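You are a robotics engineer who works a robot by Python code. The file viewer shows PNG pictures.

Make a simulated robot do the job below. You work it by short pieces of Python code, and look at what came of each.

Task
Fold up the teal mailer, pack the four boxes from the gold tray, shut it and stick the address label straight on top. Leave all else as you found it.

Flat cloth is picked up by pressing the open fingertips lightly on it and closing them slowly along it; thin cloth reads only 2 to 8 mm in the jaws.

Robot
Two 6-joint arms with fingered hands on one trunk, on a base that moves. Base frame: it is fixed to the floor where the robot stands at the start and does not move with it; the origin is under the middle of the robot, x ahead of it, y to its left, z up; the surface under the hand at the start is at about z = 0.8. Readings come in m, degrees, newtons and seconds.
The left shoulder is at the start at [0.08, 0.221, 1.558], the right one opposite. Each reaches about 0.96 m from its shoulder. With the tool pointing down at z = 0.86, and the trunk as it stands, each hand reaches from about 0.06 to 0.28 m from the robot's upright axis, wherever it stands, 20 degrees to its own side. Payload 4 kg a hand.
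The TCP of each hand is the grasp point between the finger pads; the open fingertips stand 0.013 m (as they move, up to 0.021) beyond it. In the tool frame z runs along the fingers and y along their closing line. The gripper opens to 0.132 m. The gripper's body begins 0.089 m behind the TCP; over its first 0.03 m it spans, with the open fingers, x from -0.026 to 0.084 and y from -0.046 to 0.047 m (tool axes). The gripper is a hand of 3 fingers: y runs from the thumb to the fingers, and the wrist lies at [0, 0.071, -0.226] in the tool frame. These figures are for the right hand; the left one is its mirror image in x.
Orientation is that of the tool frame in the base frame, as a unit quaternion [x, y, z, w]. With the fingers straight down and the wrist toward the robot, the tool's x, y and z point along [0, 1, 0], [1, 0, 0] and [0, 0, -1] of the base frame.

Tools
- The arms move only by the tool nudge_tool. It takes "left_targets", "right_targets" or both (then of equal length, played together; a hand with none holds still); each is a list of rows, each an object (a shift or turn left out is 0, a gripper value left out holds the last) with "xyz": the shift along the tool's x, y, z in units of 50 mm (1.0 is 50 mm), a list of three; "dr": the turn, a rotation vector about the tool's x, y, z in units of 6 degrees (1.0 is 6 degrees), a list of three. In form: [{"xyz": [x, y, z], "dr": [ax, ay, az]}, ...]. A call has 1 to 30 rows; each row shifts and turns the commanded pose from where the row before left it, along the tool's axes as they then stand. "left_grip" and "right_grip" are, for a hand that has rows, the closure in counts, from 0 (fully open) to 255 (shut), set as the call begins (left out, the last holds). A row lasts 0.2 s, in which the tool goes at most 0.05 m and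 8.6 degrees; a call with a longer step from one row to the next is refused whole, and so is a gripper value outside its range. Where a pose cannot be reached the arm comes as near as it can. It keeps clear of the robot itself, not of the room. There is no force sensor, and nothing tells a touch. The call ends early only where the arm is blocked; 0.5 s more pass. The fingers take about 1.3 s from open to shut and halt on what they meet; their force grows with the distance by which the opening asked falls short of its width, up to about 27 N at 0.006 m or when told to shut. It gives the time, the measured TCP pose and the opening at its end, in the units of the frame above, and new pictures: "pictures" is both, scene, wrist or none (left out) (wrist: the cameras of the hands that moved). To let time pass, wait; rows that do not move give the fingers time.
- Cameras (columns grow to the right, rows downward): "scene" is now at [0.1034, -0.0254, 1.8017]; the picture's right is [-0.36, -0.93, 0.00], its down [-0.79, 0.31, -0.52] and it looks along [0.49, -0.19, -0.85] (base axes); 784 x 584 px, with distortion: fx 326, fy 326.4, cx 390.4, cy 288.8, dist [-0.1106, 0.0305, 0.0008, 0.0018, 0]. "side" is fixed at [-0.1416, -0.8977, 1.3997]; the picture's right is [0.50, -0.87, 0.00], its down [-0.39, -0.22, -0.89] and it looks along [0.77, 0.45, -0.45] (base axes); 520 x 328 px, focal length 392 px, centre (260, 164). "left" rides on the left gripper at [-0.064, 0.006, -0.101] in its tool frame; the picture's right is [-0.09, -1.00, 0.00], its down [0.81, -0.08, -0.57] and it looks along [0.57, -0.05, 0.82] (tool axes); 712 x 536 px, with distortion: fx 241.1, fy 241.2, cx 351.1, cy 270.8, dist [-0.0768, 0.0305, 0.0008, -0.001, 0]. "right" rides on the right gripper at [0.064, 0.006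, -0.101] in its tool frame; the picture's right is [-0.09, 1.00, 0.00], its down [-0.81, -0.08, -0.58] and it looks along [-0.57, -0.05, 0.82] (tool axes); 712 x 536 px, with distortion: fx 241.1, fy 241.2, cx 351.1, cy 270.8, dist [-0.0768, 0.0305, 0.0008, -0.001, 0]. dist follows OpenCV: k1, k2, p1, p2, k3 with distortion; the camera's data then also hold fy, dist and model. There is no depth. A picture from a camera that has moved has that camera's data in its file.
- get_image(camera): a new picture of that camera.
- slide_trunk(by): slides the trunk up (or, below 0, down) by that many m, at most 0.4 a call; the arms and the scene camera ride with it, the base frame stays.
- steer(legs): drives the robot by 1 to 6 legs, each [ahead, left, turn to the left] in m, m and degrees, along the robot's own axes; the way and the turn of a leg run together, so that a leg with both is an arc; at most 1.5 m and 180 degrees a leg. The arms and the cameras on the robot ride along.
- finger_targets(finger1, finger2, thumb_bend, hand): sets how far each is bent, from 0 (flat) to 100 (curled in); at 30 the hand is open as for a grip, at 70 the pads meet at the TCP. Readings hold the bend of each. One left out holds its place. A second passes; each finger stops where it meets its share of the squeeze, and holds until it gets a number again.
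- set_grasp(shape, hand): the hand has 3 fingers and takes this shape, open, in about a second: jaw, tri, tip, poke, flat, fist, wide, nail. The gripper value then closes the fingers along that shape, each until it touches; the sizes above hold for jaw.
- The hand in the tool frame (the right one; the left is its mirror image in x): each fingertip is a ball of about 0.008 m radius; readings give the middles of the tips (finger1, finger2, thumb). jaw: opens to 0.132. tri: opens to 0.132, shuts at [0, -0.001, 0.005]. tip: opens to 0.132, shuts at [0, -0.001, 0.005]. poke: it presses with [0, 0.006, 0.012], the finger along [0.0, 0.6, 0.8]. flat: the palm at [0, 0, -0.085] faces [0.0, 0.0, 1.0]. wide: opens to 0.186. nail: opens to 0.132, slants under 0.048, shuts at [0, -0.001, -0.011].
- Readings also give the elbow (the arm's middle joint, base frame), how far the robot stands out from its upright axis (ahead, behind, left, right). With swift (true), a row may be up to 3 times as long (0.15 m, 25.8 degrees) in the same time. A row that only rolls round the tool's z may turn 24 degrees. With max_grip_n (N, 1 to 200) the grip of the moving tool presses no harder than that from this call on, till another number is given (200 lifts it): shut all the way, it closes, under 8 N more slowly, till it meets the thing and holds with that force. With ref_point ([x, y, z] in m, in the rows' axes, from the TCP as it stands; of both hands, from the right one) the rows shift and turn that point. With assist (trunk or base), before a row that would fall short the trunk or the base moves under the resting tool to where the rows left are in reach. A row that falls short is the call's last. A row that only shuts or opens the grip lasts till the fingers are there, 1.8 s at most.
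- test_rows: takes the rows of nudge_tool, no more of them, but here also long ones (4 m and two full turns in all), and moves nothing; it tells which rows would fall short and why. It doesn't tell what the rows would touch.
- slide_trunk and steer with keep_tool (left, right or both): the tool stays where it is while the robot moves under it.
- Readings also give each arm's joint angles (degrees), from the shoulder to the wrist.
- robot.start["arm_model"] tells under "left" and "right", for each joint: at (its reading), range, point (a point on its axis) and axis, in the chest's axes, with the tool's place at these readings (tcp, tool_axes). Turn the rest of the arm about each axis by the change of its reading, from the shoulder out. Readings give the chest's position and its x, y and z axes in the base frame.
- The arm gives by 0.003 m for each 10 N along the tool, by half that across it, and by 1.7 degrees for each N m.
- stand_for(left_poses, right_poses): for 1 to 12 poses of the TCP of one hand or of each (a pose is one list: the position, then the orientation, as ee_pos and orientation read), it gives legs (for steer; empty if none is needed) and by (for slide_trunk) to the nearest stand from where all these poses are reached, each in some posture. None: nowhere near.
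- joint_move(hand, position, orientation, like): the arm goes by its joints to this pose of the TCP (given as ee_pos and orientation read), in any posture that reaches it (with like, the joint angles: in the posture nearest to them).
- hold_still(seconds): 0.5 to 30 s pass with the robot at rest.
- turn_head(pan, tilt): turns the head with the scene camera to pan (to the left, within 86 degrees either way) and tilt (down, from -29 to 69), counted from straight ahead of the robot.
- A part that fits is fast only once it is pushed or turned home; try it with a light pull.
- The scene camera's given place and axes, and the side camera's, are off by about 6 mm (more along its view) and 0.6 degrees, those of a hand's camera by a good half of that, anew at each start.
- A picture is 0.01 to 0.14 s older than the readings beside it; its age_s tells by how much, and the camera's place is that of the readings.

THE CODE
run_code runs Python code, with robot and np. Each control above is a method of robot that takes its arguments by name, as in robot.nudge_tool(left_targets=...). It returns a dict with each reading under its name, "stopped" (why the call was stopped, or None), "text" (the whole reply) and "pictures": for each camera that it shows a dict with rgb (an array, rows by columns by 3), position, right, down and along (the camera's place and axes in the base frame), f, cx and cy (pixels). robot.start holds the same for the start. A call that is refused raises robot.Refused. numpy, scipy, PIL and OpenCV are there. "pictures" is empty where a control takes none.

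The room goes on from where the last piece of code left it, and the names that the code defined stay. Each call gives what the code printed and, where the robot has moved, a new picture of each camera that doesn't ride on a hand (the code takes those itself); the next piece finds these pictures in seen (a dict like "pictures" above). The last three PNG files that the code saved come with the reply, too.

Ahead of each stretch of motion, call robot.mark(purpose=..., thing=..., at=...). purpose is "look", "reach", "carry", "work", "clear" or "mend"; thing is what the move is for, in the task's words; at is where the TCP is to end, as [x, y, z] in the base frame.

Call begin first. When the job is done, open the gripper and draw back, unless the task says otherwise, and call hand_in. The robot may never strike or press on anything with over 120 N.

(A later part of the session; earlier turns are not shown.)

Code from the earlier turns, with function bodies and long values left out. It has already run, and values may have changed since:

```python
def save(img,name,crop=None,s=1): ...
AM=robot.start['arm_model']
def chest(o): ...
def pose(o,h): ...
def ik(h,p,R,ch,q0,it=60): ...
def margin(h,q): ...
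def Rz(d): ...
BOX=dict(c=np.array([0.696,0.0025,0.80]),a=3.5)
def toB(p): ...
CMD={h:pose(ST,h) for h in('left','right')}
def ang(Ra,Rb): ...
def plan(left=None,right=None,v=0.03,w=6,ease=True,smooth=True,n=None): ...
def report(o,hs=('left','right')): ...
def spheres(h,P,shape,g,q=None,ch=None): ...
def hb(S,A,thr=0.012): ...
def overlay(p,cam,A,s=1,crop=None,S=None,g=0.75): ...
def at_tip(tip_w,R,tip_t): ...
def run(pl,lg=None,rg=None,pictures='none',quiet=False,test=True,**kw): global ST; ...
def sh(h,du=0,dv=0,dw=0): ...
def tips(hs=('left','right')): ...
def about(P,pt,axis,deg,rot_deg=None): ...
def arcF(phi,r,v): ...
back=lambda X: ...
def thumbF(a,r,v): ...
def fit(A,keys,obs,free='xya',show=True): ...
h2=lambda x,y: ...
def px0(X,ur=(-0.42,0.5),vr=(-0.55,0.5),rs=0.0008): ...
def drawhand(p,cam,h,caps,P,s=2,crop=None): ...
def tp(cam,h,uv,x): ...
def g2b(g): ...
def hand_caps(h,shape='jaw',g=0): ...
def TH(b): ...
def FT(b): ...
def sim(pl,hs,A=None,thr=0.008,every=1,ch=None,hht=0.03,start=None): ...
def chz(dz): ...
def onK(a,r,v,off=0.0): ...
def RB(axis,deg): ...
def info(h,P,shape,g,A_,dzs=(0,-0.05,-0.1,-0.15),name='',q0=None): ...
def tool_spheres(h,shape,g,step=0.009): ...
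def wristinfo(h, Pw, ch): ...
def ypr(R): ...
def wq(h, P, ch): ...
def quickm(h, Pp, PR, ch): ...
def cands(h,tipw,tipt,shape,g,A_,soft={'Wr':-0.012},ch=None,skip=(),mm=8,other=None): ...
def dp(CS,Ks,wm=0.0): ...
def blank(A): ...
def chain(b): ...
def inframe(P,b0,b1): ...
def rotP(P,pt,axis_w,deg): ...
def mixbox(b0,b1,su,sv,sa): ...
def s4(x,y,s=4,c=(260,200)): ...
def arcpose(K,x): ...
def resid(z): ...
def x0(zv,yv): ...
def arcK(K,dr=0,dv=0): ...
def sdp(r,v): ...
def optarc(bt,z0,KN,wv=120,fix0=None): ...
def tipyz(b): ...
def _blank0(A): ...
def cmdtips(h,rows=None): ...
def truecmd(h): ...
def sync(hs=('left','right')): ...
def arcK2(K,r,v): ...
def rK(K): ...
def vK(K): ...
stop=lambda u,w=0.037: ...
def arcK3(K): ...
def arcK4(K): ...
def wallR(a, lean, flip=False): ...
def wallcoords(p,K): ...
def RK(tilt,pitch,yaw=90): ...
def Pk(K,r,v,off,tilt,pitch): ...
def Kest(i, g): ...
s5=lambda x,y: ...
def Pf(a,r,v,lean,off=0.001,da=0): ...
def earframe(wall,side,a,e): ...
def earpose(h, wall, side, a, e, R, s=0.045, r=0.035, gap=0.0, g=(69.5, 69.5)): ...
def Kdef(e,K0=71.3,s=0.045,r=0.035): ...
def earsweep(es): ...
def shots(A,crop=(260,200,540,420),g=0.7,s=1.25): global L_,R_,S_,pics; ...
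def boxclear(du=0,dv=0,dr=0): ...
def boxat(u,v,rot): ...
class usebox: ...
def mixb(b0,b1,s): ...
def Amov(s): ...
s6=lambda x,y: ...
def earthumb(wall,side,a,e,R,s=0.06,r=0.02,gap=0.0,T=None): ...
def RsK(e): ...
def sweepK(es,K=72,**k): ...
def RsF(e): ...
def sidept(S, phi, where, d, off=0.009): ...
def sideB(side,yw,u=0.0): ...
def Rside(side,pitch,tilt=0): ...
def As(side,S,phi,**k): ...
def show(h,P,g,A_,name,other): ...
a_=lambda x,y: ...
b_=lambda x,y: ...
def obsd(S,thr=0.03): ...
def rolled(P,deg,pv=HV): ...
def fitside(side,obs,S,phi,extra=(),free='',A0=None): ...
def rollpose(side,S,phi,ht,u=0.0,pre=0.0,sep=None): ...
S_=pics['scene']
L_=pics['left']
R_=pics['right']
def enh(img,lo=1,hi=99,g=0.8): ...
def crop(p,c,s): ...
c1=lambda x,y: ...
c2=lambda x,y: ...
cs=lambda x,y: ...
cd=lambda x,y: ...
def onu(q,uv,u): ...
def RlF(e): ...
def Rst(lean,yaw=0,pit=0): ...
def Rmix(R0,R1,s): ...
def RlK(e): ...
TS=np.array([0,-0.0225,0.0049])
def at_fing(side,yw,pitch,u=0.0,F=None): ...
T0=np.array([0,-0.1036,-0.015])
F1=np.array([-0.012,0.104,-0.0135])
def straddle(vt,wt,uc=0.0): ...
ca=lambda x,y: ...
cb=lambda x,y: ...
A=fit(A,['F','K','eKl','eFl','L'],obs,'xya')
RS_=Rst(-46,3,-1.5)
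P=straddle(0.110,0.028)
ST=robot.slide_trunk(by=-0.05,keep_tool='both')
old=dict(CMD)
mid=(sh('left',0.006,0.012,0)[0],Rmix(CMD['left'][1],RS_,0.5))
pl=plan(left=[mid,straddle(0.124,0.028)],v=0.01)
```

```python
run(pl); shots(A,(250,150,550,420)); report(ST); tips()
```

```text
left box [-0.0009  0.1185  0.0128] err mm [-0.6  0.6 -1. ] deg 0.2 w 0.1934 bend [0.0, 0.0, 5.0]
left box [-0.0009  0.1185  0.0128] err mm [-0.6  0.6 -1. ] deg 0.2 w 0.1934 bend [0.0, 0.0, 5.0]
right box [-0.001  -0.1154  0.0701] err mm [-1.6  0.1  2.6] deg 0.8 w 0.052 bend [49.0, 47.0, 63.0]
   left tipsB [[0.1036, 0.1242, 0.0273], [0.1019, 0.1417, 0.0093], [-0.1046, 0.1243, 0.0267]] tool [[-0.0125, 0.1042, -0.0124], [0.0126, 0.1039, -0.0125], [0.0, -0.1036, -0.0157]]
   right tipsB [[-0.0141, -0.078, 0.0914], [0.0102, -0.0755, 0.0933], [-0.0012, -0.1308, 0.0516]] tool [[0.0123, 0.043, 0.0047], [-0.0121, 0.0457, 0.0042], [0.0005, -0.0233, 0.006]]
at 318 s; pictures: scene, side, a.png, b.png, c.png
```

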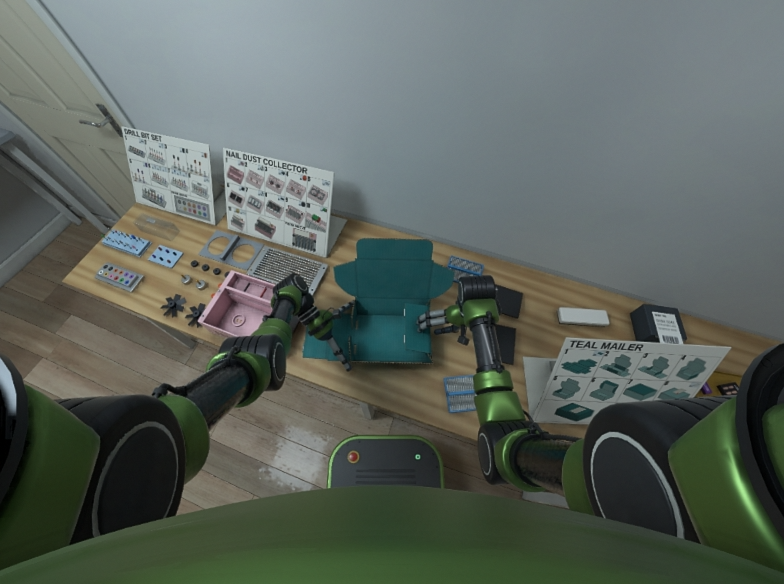

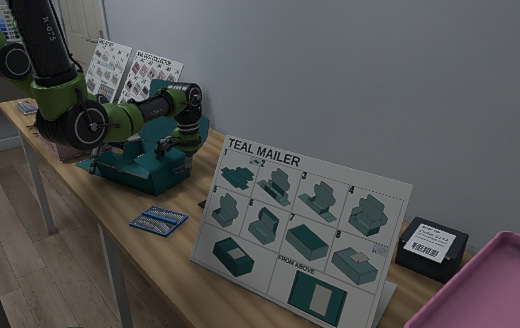

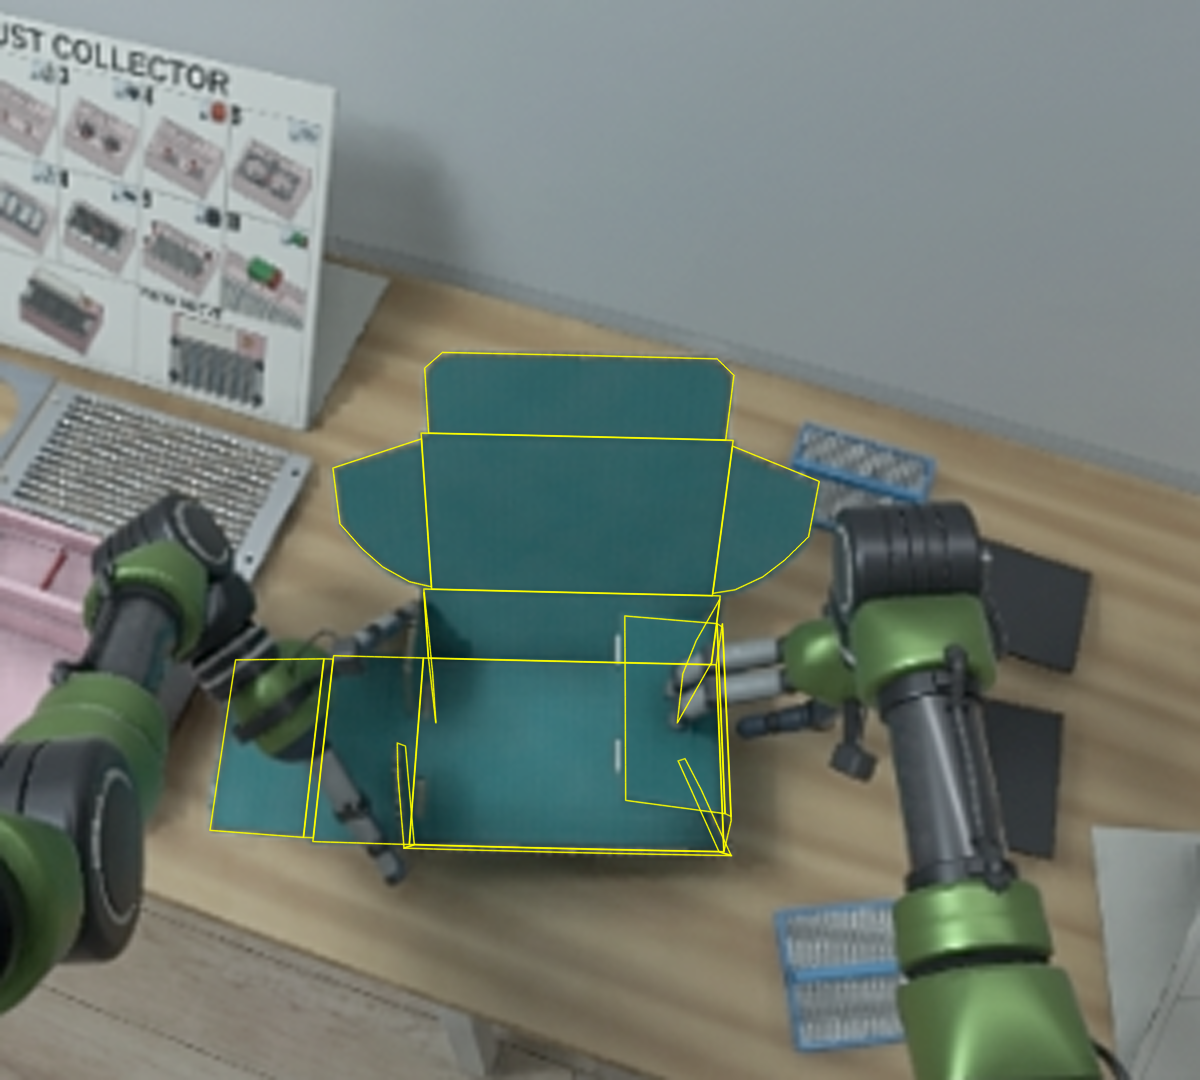

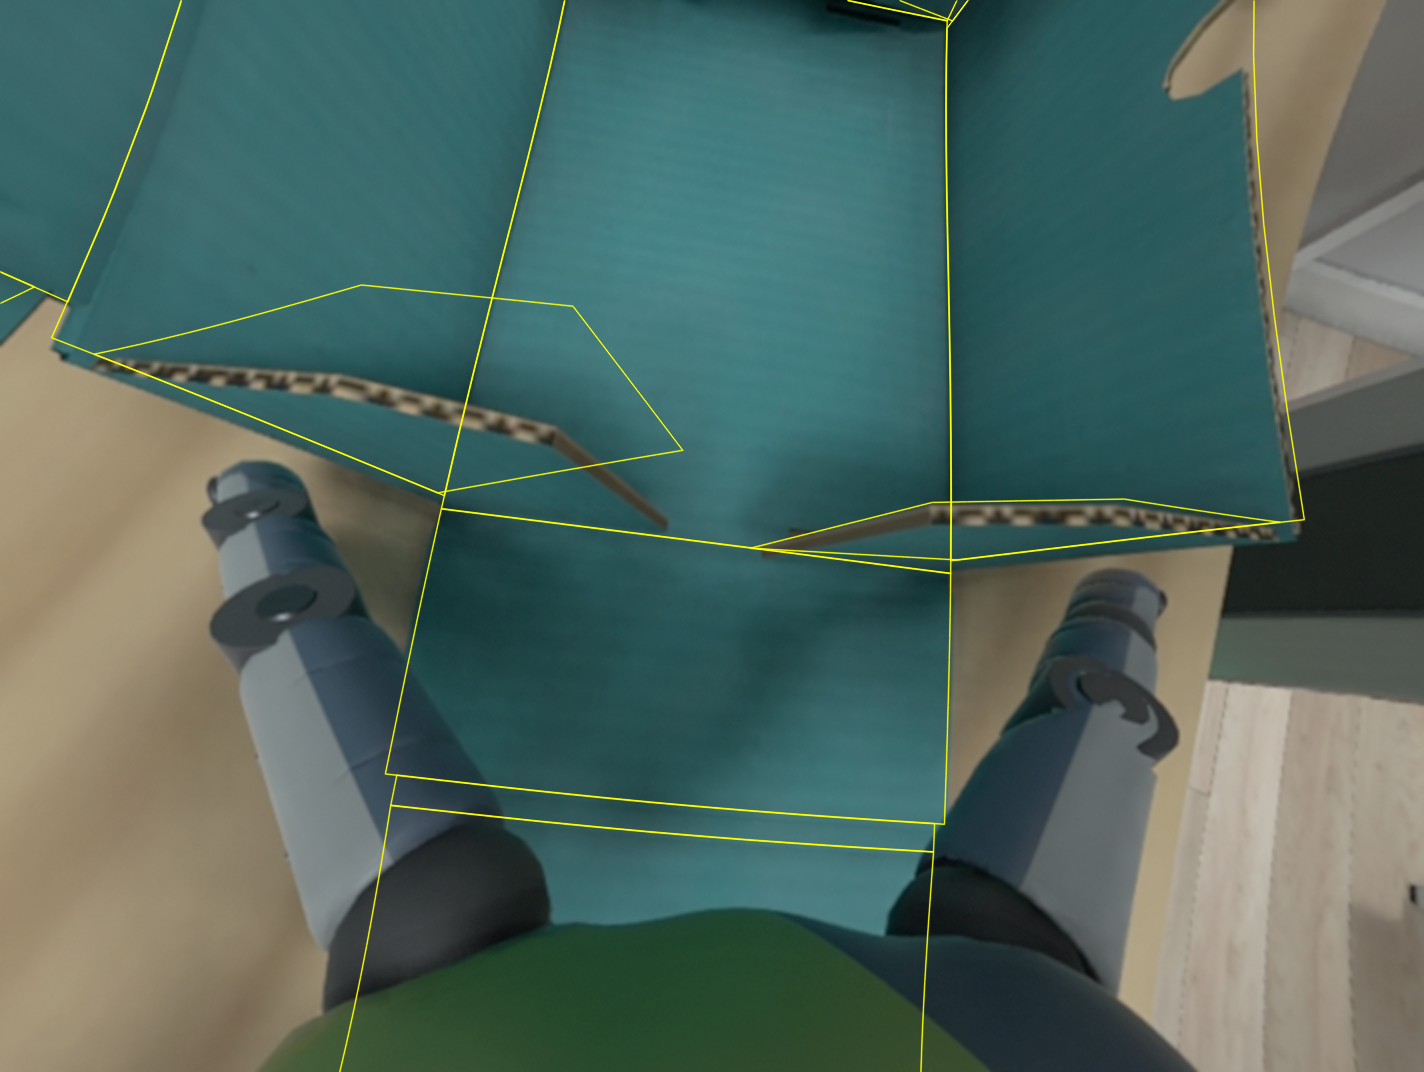

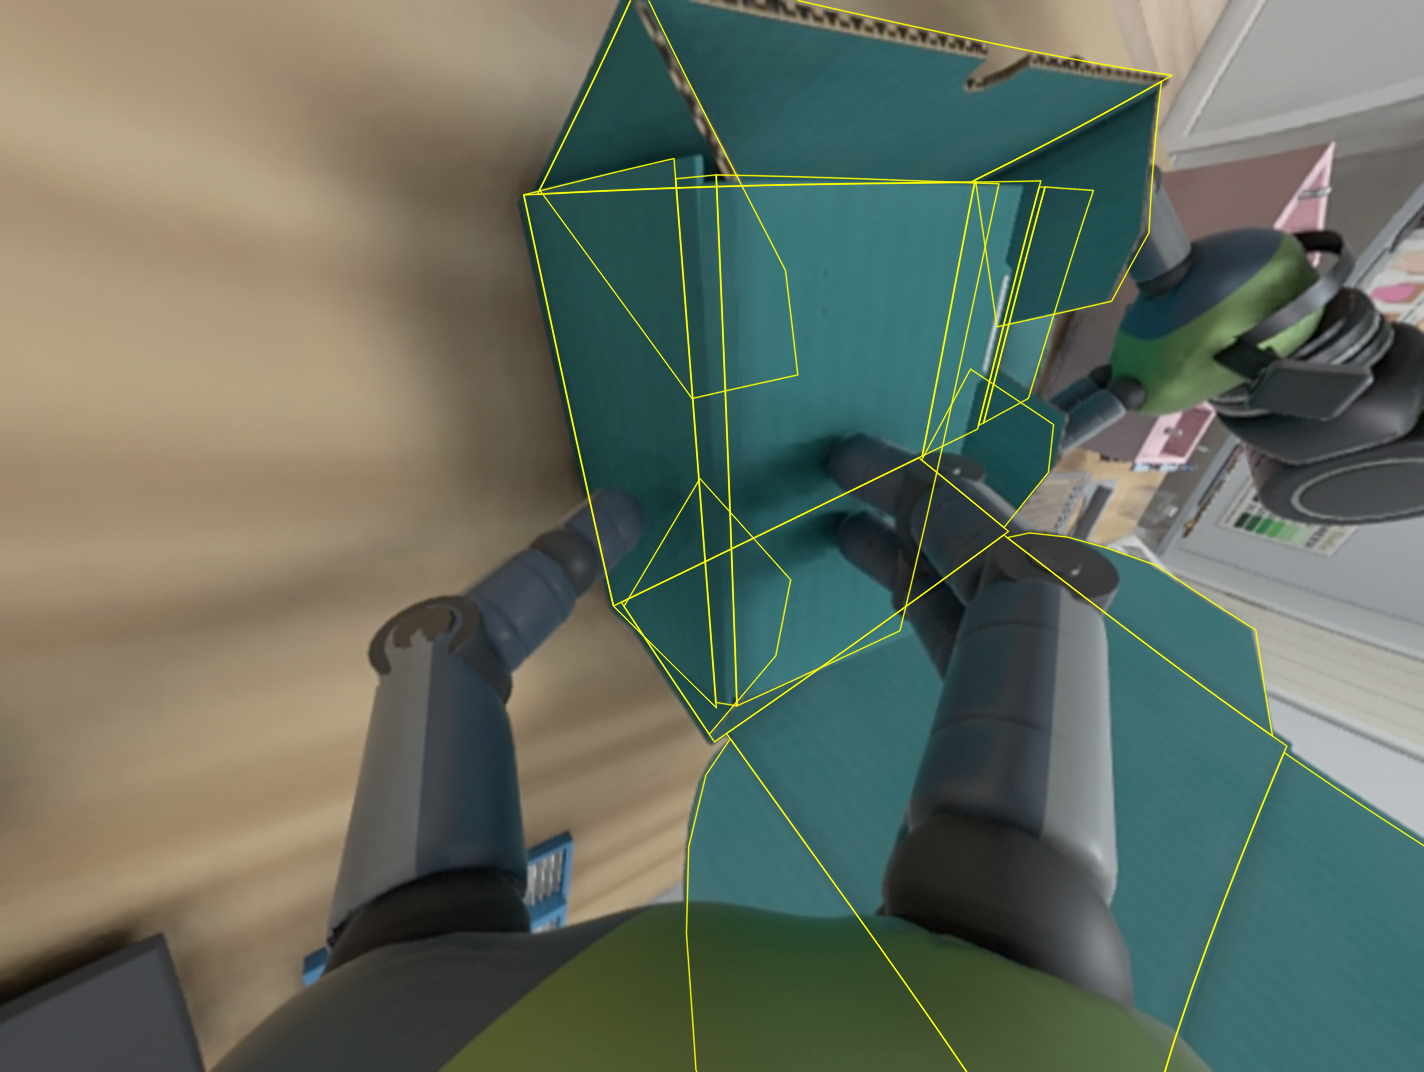

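```python
A.update(eKl=84)
robot.mark(purpose='reach',thing='front and back walls of the teal mailer',at=straddle(0.1105,0.029)[0].round(3).tolist())
pl=plan(left=[straddle(0.1105,0.029,0.0005)],v=0.005)
sim(pl,{'left':('jaw',0,(0,0)),'right':('jaw',0,(47,64))},A,0.008,1)
run(pl); shots(A,(250,150,550,420)); report(ST); tips()
for b in(0,5,10,15,20,25,30): print(b,np.round(chain(b),4).tolist())
```

```text
left rows 4 min margin 7 max err 0.0000 max joint step 3 end q [   4.   25.    0.   33.   34. -108.  -24.]
0  L{K: (7, f12), eKl: (7, f12), pink: (17, wrist), TABLE: (6, f22)}
1  L{F: (6, th2), K: (5, f12), eFl: (6, th2), eKl: (5, f12), pink: (18, wrist)}
2  L{F: (3, th2), K: (2, f12), eFl: (3, th2), eKl: (2, f12), pink: (19, wrist)}
3  L{F: (1, th2), K: (0, f12), eFl: (1, th2), eKl: (0, f12), pink: (19, wrist)}
left box [-0.0013  0.1074  0.0144] err mm [-1.5  3.  -0.4] deg 0.3 w 0.1908 bend [0.0, 0.0, 5.0]
left box [-0.0013  0.1074  0.0144] err mm [-1.5  3.  -0.4] deg 0.3 w 0.1908 bend [0.0, 0.0, 5.0]
right box [-0.0006 -0.1153  0.07  ] err mm [-1.2  0.3  2.5] deg 0.7 w 0.0505 bend [50.0, 47.0, 63.0]
   left tipsB [[0.1039, 0.1136, 0.0301], [0.1016, 0.13, 0.011], [-0.1025, 0.112, 0.0256]] tool [[-0.0126, 0.1049, -0.014], [0.0126, 0.1039, -0.0125], [0.0005, -0.1012, -0.0126]]
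   right tipsB [[-0.013, -0.078, 0.091], [0.0108, -0.0754, 0.0931], [-0.0008, -0.1307, 0.0515]] tool [[0.0117, 0.0427, 0.0048], [-0.0121, 0.0457, 0.0042], [0.0005, -0.0233, 0.006]]
0 [[0.033, -0.094], [0.0704, -0.0639], [0.0916, -0.0373], [0.1022, -0.013]]
5 [[0.033, -0.094], [0.0688, -0.062], [0.0885, -0.0343], [0.0978, -0.0095]]
10 [[0.033, -0.094], [0.0671, -0.0602], [0.0853, -0.0315], [0.0933, -0.0062]]
15 [[0.033, -0.094], [0.0652, -0.0584], [0.082, -0.0288], [0.0886, -0.0032]]
20 [[0.033, -0.094], [0.0633, -0.0568], [0.0785, -0.0264], [0.0838, -0.0004]]
25 [[0.033, -0.094], [0.0613, -0.0553], [0.0749, -0.0241], [0.0788, 0.0021]]
30 [[0.033, -0.094], [0.0574, -0.0527], [0.0704, -0.0213], [0.074, 0.005]]
at 319 s; pictures: scene, side, a.png, b.png, c.png
```

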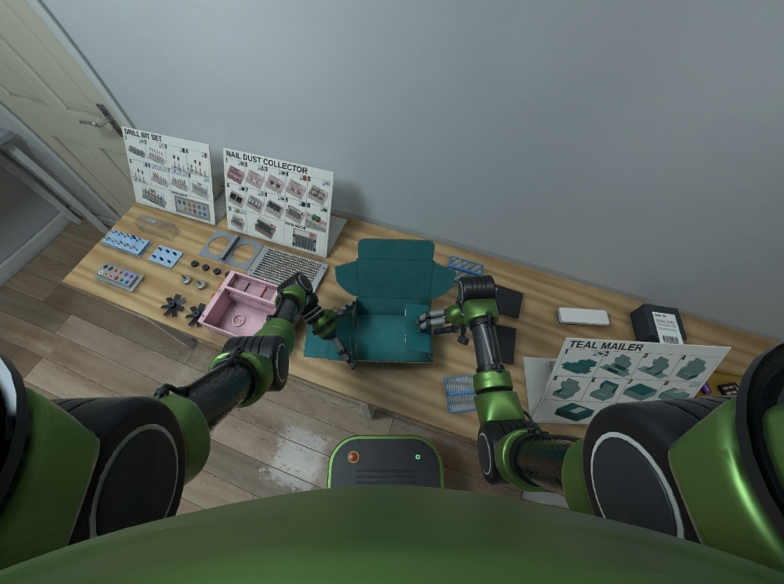

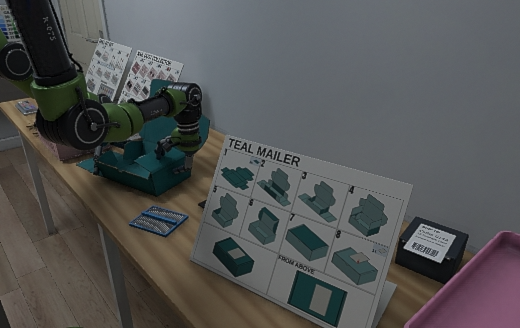

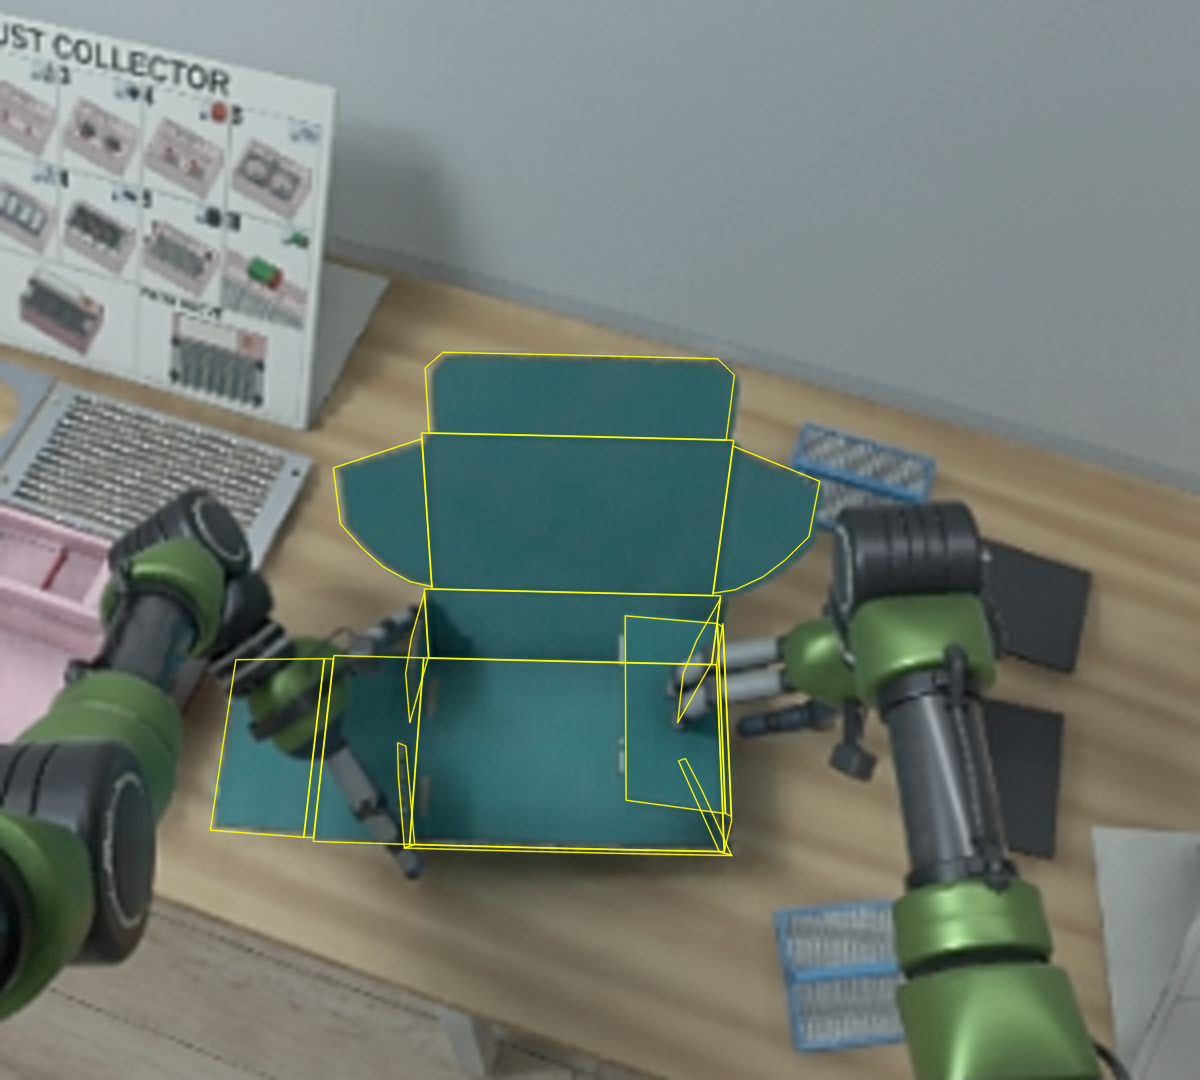

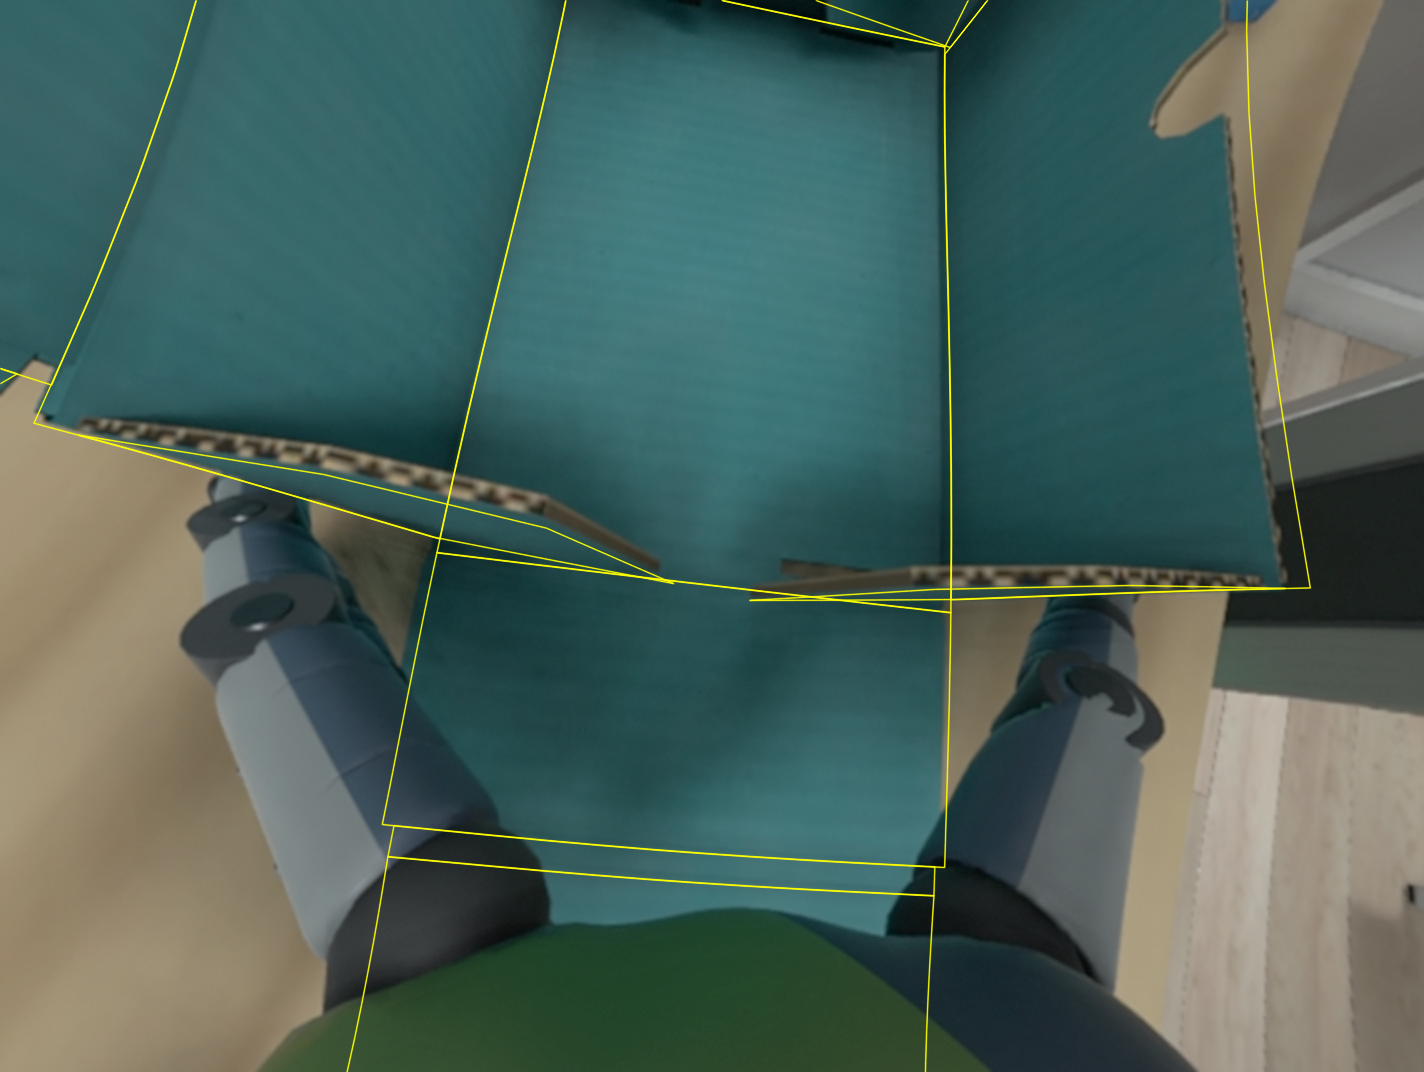

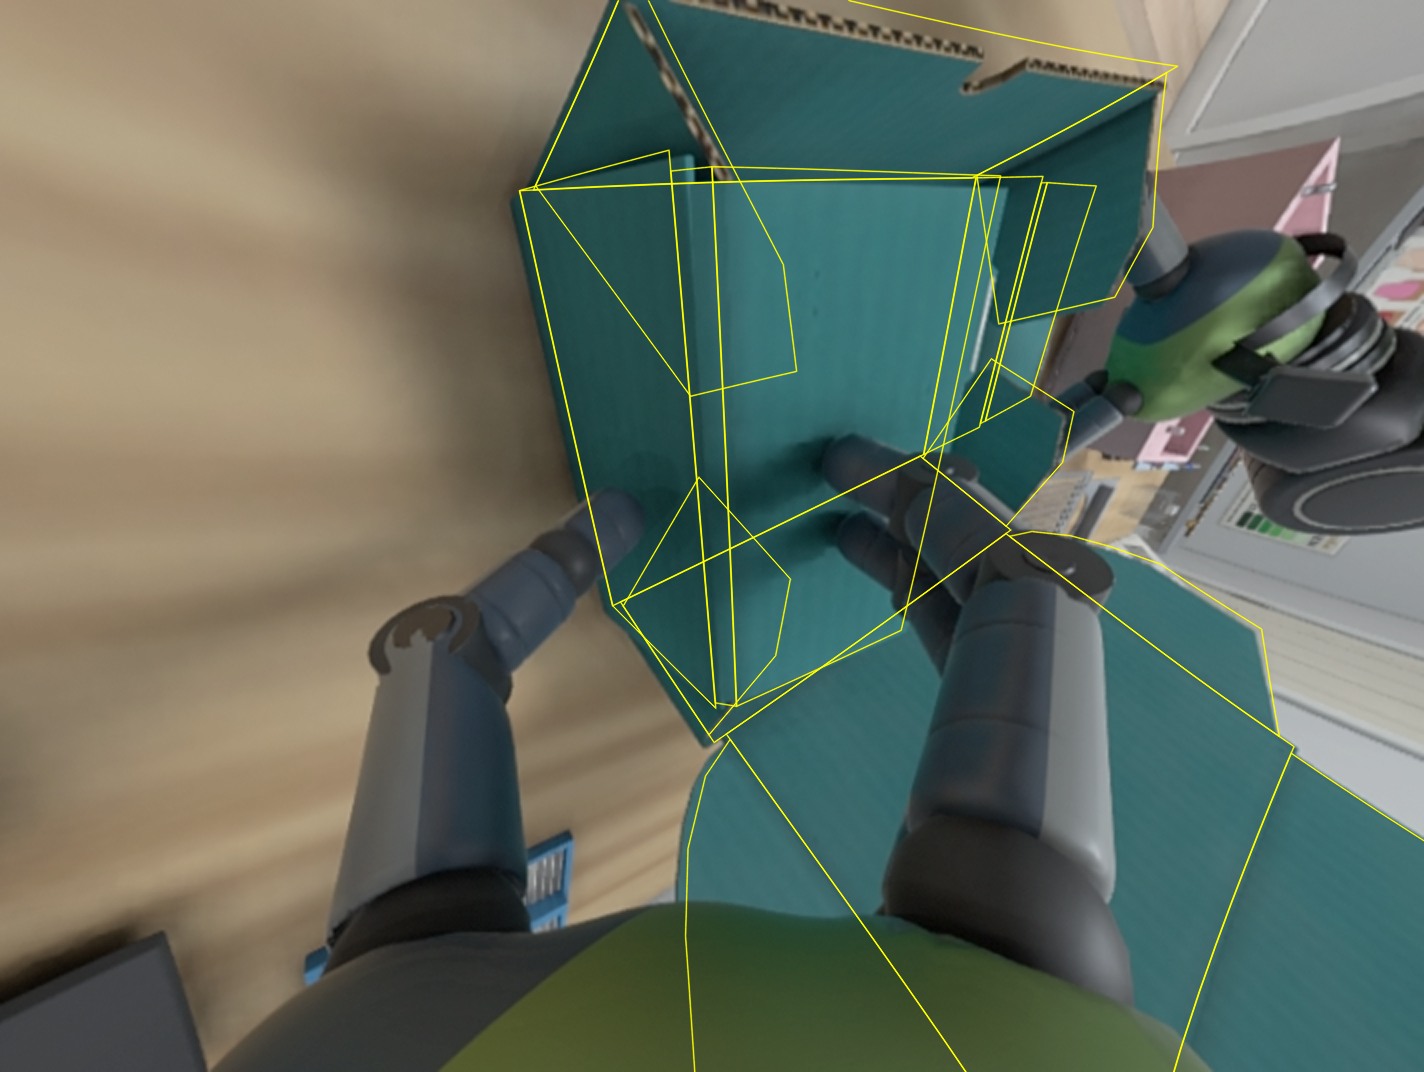

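```python
robot.mark(purpose='work',thing='front and back walls of the teal mailer',at=CMD['left'][0].round(3).tolist())
ST=robot.finger_targets(finger1=11,thumb_bend=11,hand='left')
shots(A,(250,150,550,420)); report(ST); tips()
```

```text
left box [-0.0009  0.1073  0.0143] err mm [-1.1  2.9 -0.5] deg 0.4 w 0.1747 bend [6.0, 0.0, 8.0]
right box [ 0.0014 -0.1151  0.07  ] err mm [0.7 0.4 2.5] deg 0.6 w 0.0471 bend [52.0, 47.0, 63.0]
   left tipsB [[0.0968, 0.1082, 0.0248], [0.102, 0.1298, 0.0108], [-0.0941, 0.1067, 0.0201]] tool [[-0.0122, 0.0973, -0.0068], [0.0126, 0.1039, -0.0125], [0.0004, -0.0933, -0.0048]]
   right tipsB [[-0.0114, -0.0813, 0.0883], [0.0127, -0.0752, 0.093], [0.0012, -0.1306, 0.0515]] tool [[0.0121, 0.0384, 0.0049], [-0.0121, 0.0457, 0.0042], [0.0005, -0.0233, 0.006]]
at 320 s; pictures: scene, side, a.png, b.png, c.png
```

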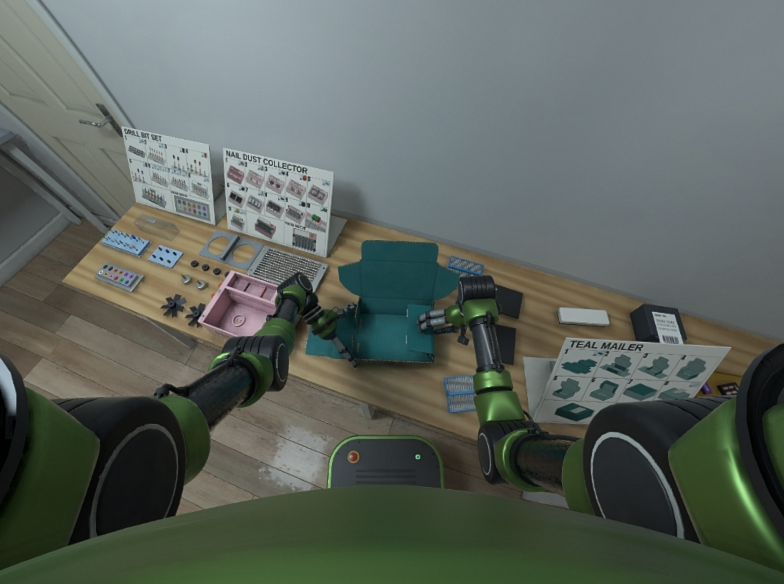

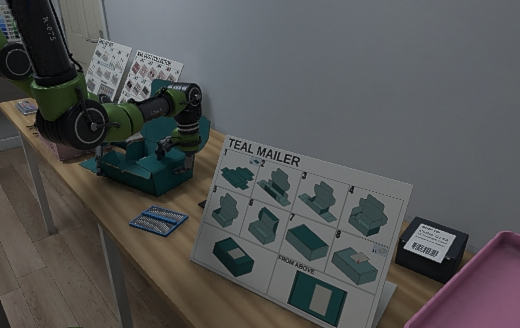

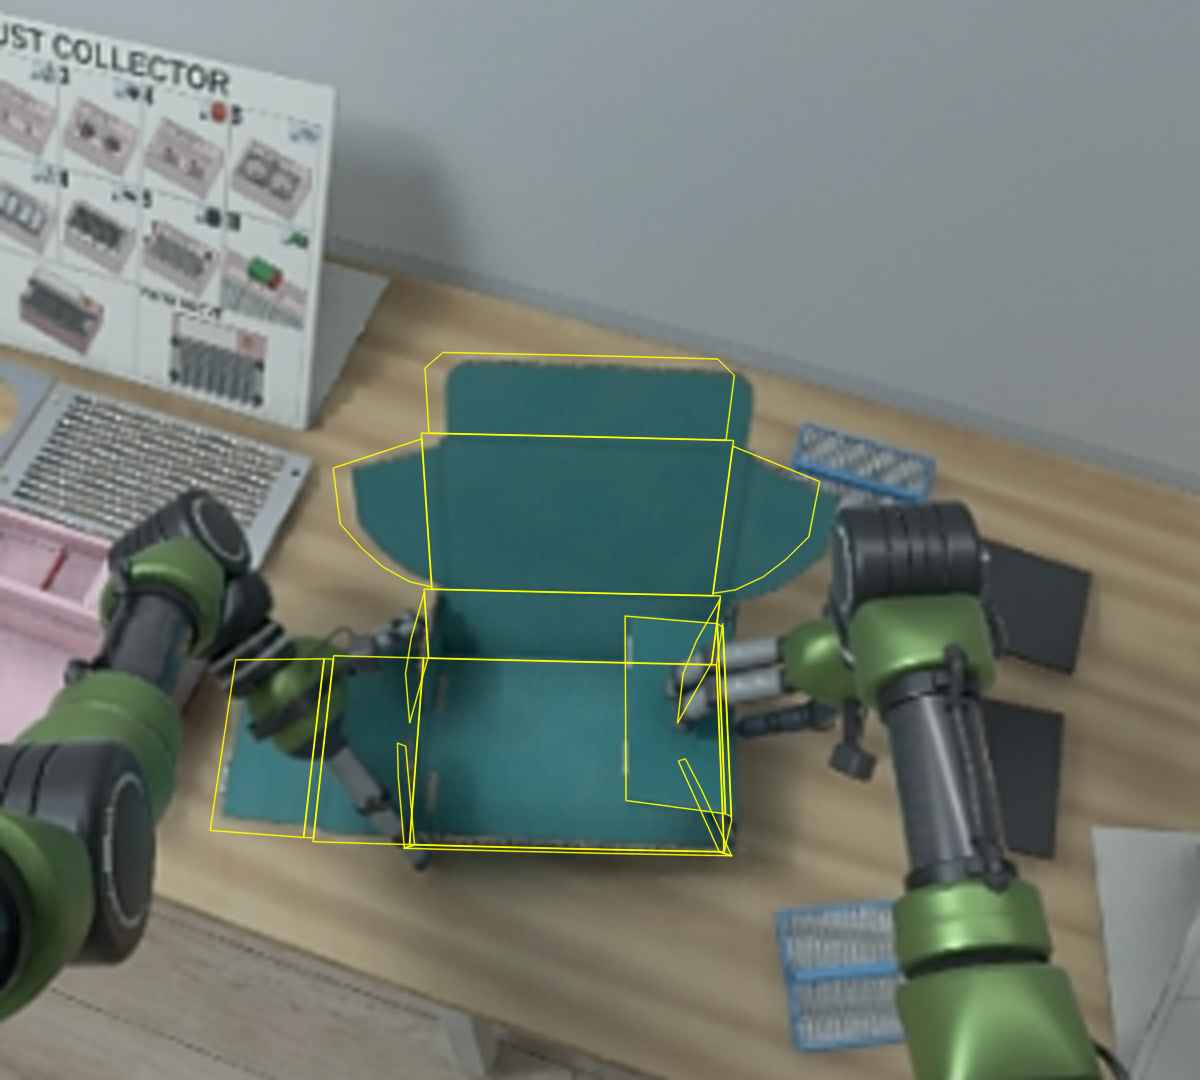

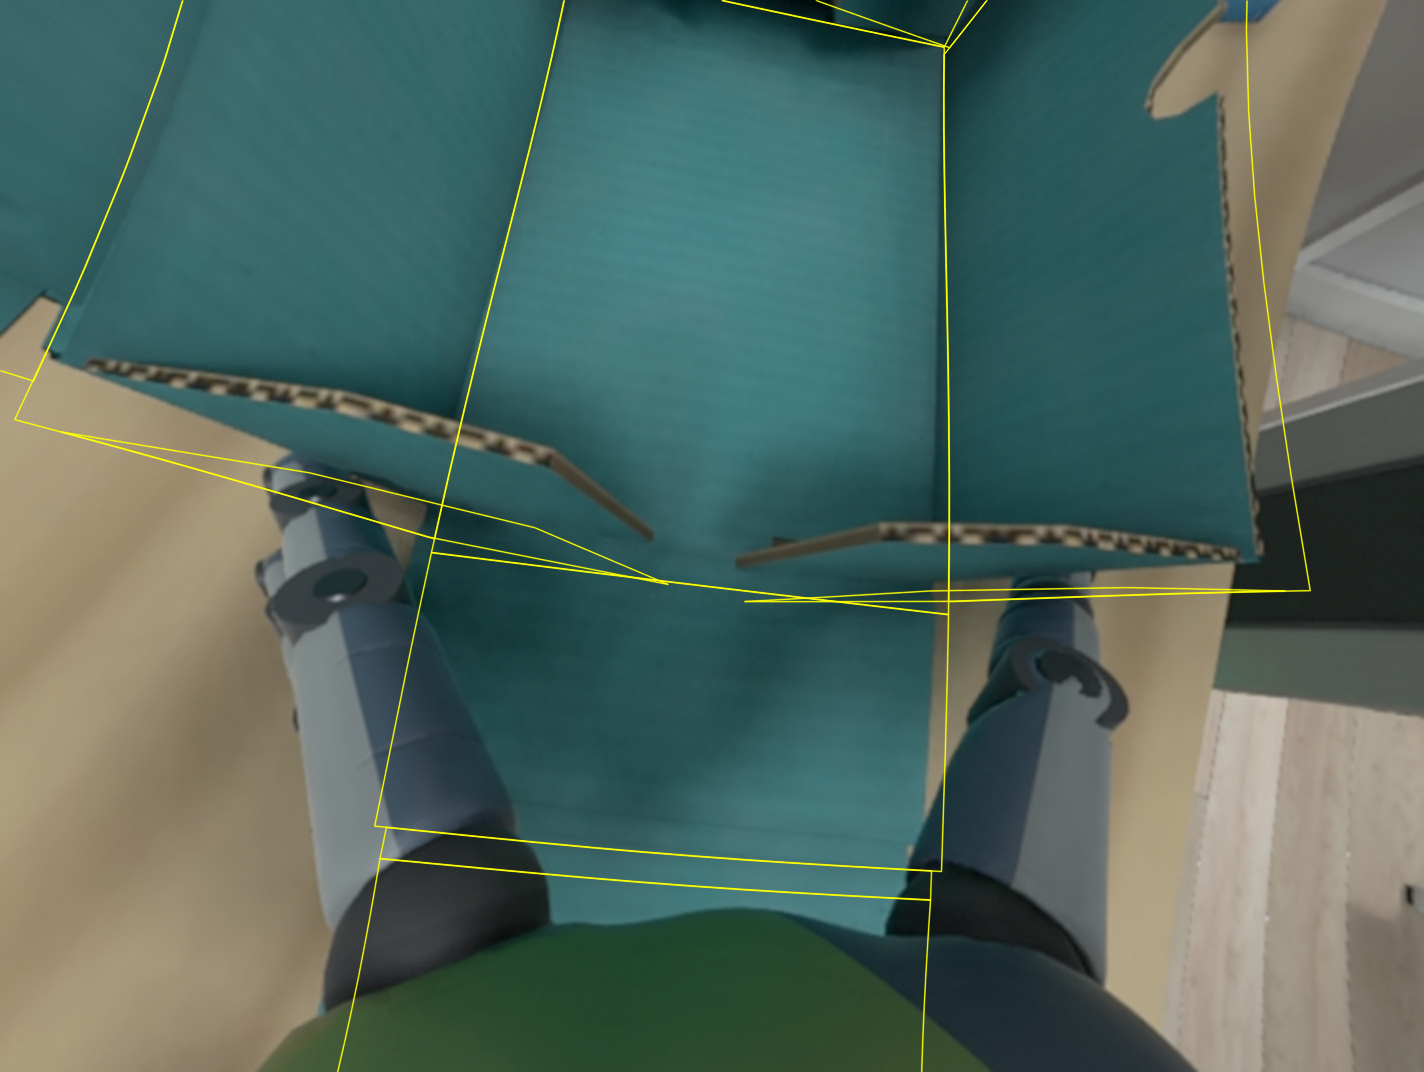

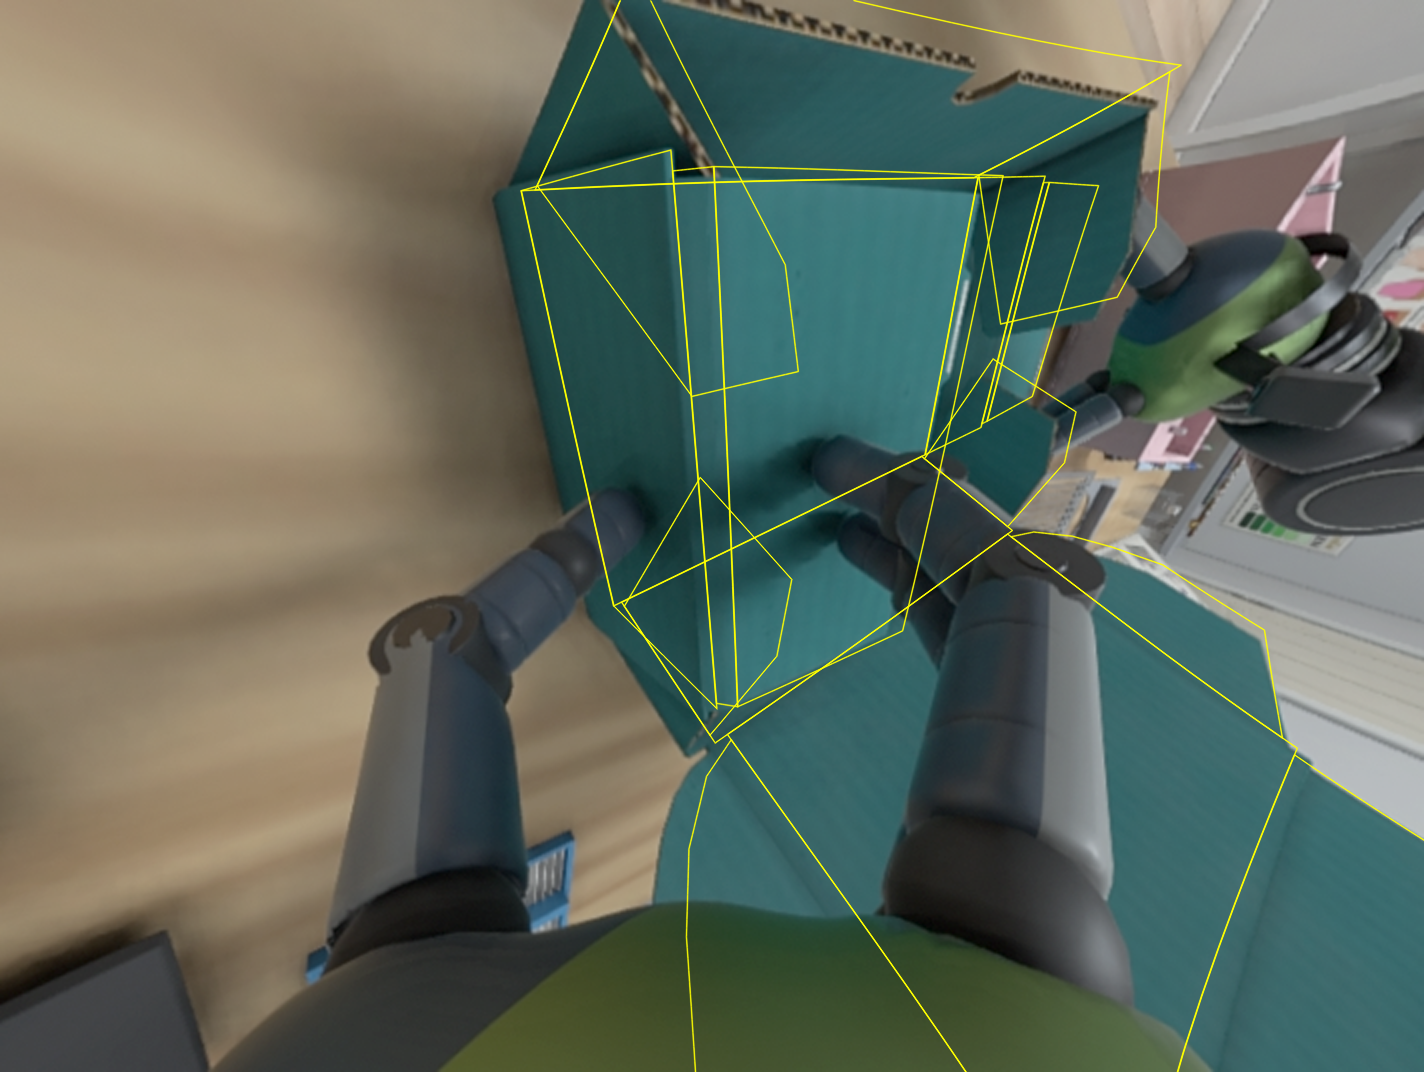

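```python
s7=lambda x,y:s4(x,y,4,(250,150))
obs=[('left',L_,('Sl',1),h2(921,846)),('left',L_,('Sl',0,1),h2(936,600)),('left',L_,('Sl',3,2),h2(412,580)),('left',L_,('Sl',3,2),h2(424,520)),
 ('left',L_,('F',1,2),h2(1256,545)),('left',L_,('F',1,2),h2(1221,100)),('left',L_,('F',0,3),h2(941,300)),('left',L_,('K',0,3),h2(490,280)),('left',L_,('K',1,2),h2(68,325)),('left',L_,('K',2,3),h2(200,413)),('left',L_,('F',2,3),h2(1100,570)),
 ('left',L_,('eKl',1),h2(652,535)),('left',L_,('eKl',2),h2(550,452)),('left',L_,('eFl',1),h2(737,562)),('left',L_,('eFl',2),h2(880,525)),
 ('right',R_,('Sr',0,3),h2(530,360)),('right',R_,('Sr',0,3),h2(590,610)),('right',R_,('Sr',0,1),h2(600,168)),
 ('scene',S_,('T',2,3),s7(600,366)),('scene',S_,('Il',1),s7(221,816)),('scene',S_,('Wl',5),s7(351,471))]
A=fit(A,['F','K','eKl','eFl','L'],obs,'xya')
save(overlay(S_,'scene',A,4,(250,150,550,420)),'a.png'); save(overlay(L_,'left',A,2,g=0.7),'b.png'); save(overlay(R_,'right',A,2,g=0.7),'c.png'); report(ST); tips()
for b in ST['left_bend']: pass
S=spheres('left',pose(ST,'left'),'jaw',(7,9)); print(hb(S,A,0.01))
```

```text
{'F': 72.3, 'K': 72.5, 'eKl': 86.2, 'eFl': 83.4, 'L': 3.0} box [-0.0534 -0.0227  0.    ] -5.88 res [ 0.8 -0.9 -0.6 -1.7 -0.7  3.5  1.6 -0.4 -1.3 -4.  -0.6 -2.6  4.4  1.6
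  0.1 -0.5 -6.3 -0.2  0.2  0.1  1.9  1.3  2.1 -0.1 -0.2  1.2 -1.1 -0.1]
left box [-0.0053  0.1154  0.0143] err mm [-1.2  2.9 -0.5] deg 0.4 w 0.1747 bend [6.0, 0.0, 8.0]
right box [ 0.0012 -0.107   0.07  ] err mm [0.7 0.4 2.5] deg 0.6 w 0.0471 bend [52.0, 47.0, 63.0]
   left tipsB [[0.0924, 0.1181, 0.0248], [0.0972, 0.1398, 0.0108], [-0.0985, 0.113, 0.0201]] tool [[-0.0122, 0.0973, -0.0068], [0.0126, 0.1039, -0.0125], [0.0004, -0.0933, -0.0048]]
   right tipsB [[-0.0122, -0.0734, 0.0883], [0.0117, -0.0668, 0.093], [0.0012, -0.1224, 0.0515]] tool [[0.0121, 0.0384, 0.0049], [-0.0121, 0.0457, 0.0042], [0.0005, -0.0233, 0.006]]
{'F': (6, 'th2'), 'K': (0, 'f12'), 'eFl': (6, 'th2'), 'eKl': (0, 'f12'), 'Sl': (7, 'f22'), 'table': (0, 'f22')}
at 320 s; pictures: a.png, b.png, c.png
```

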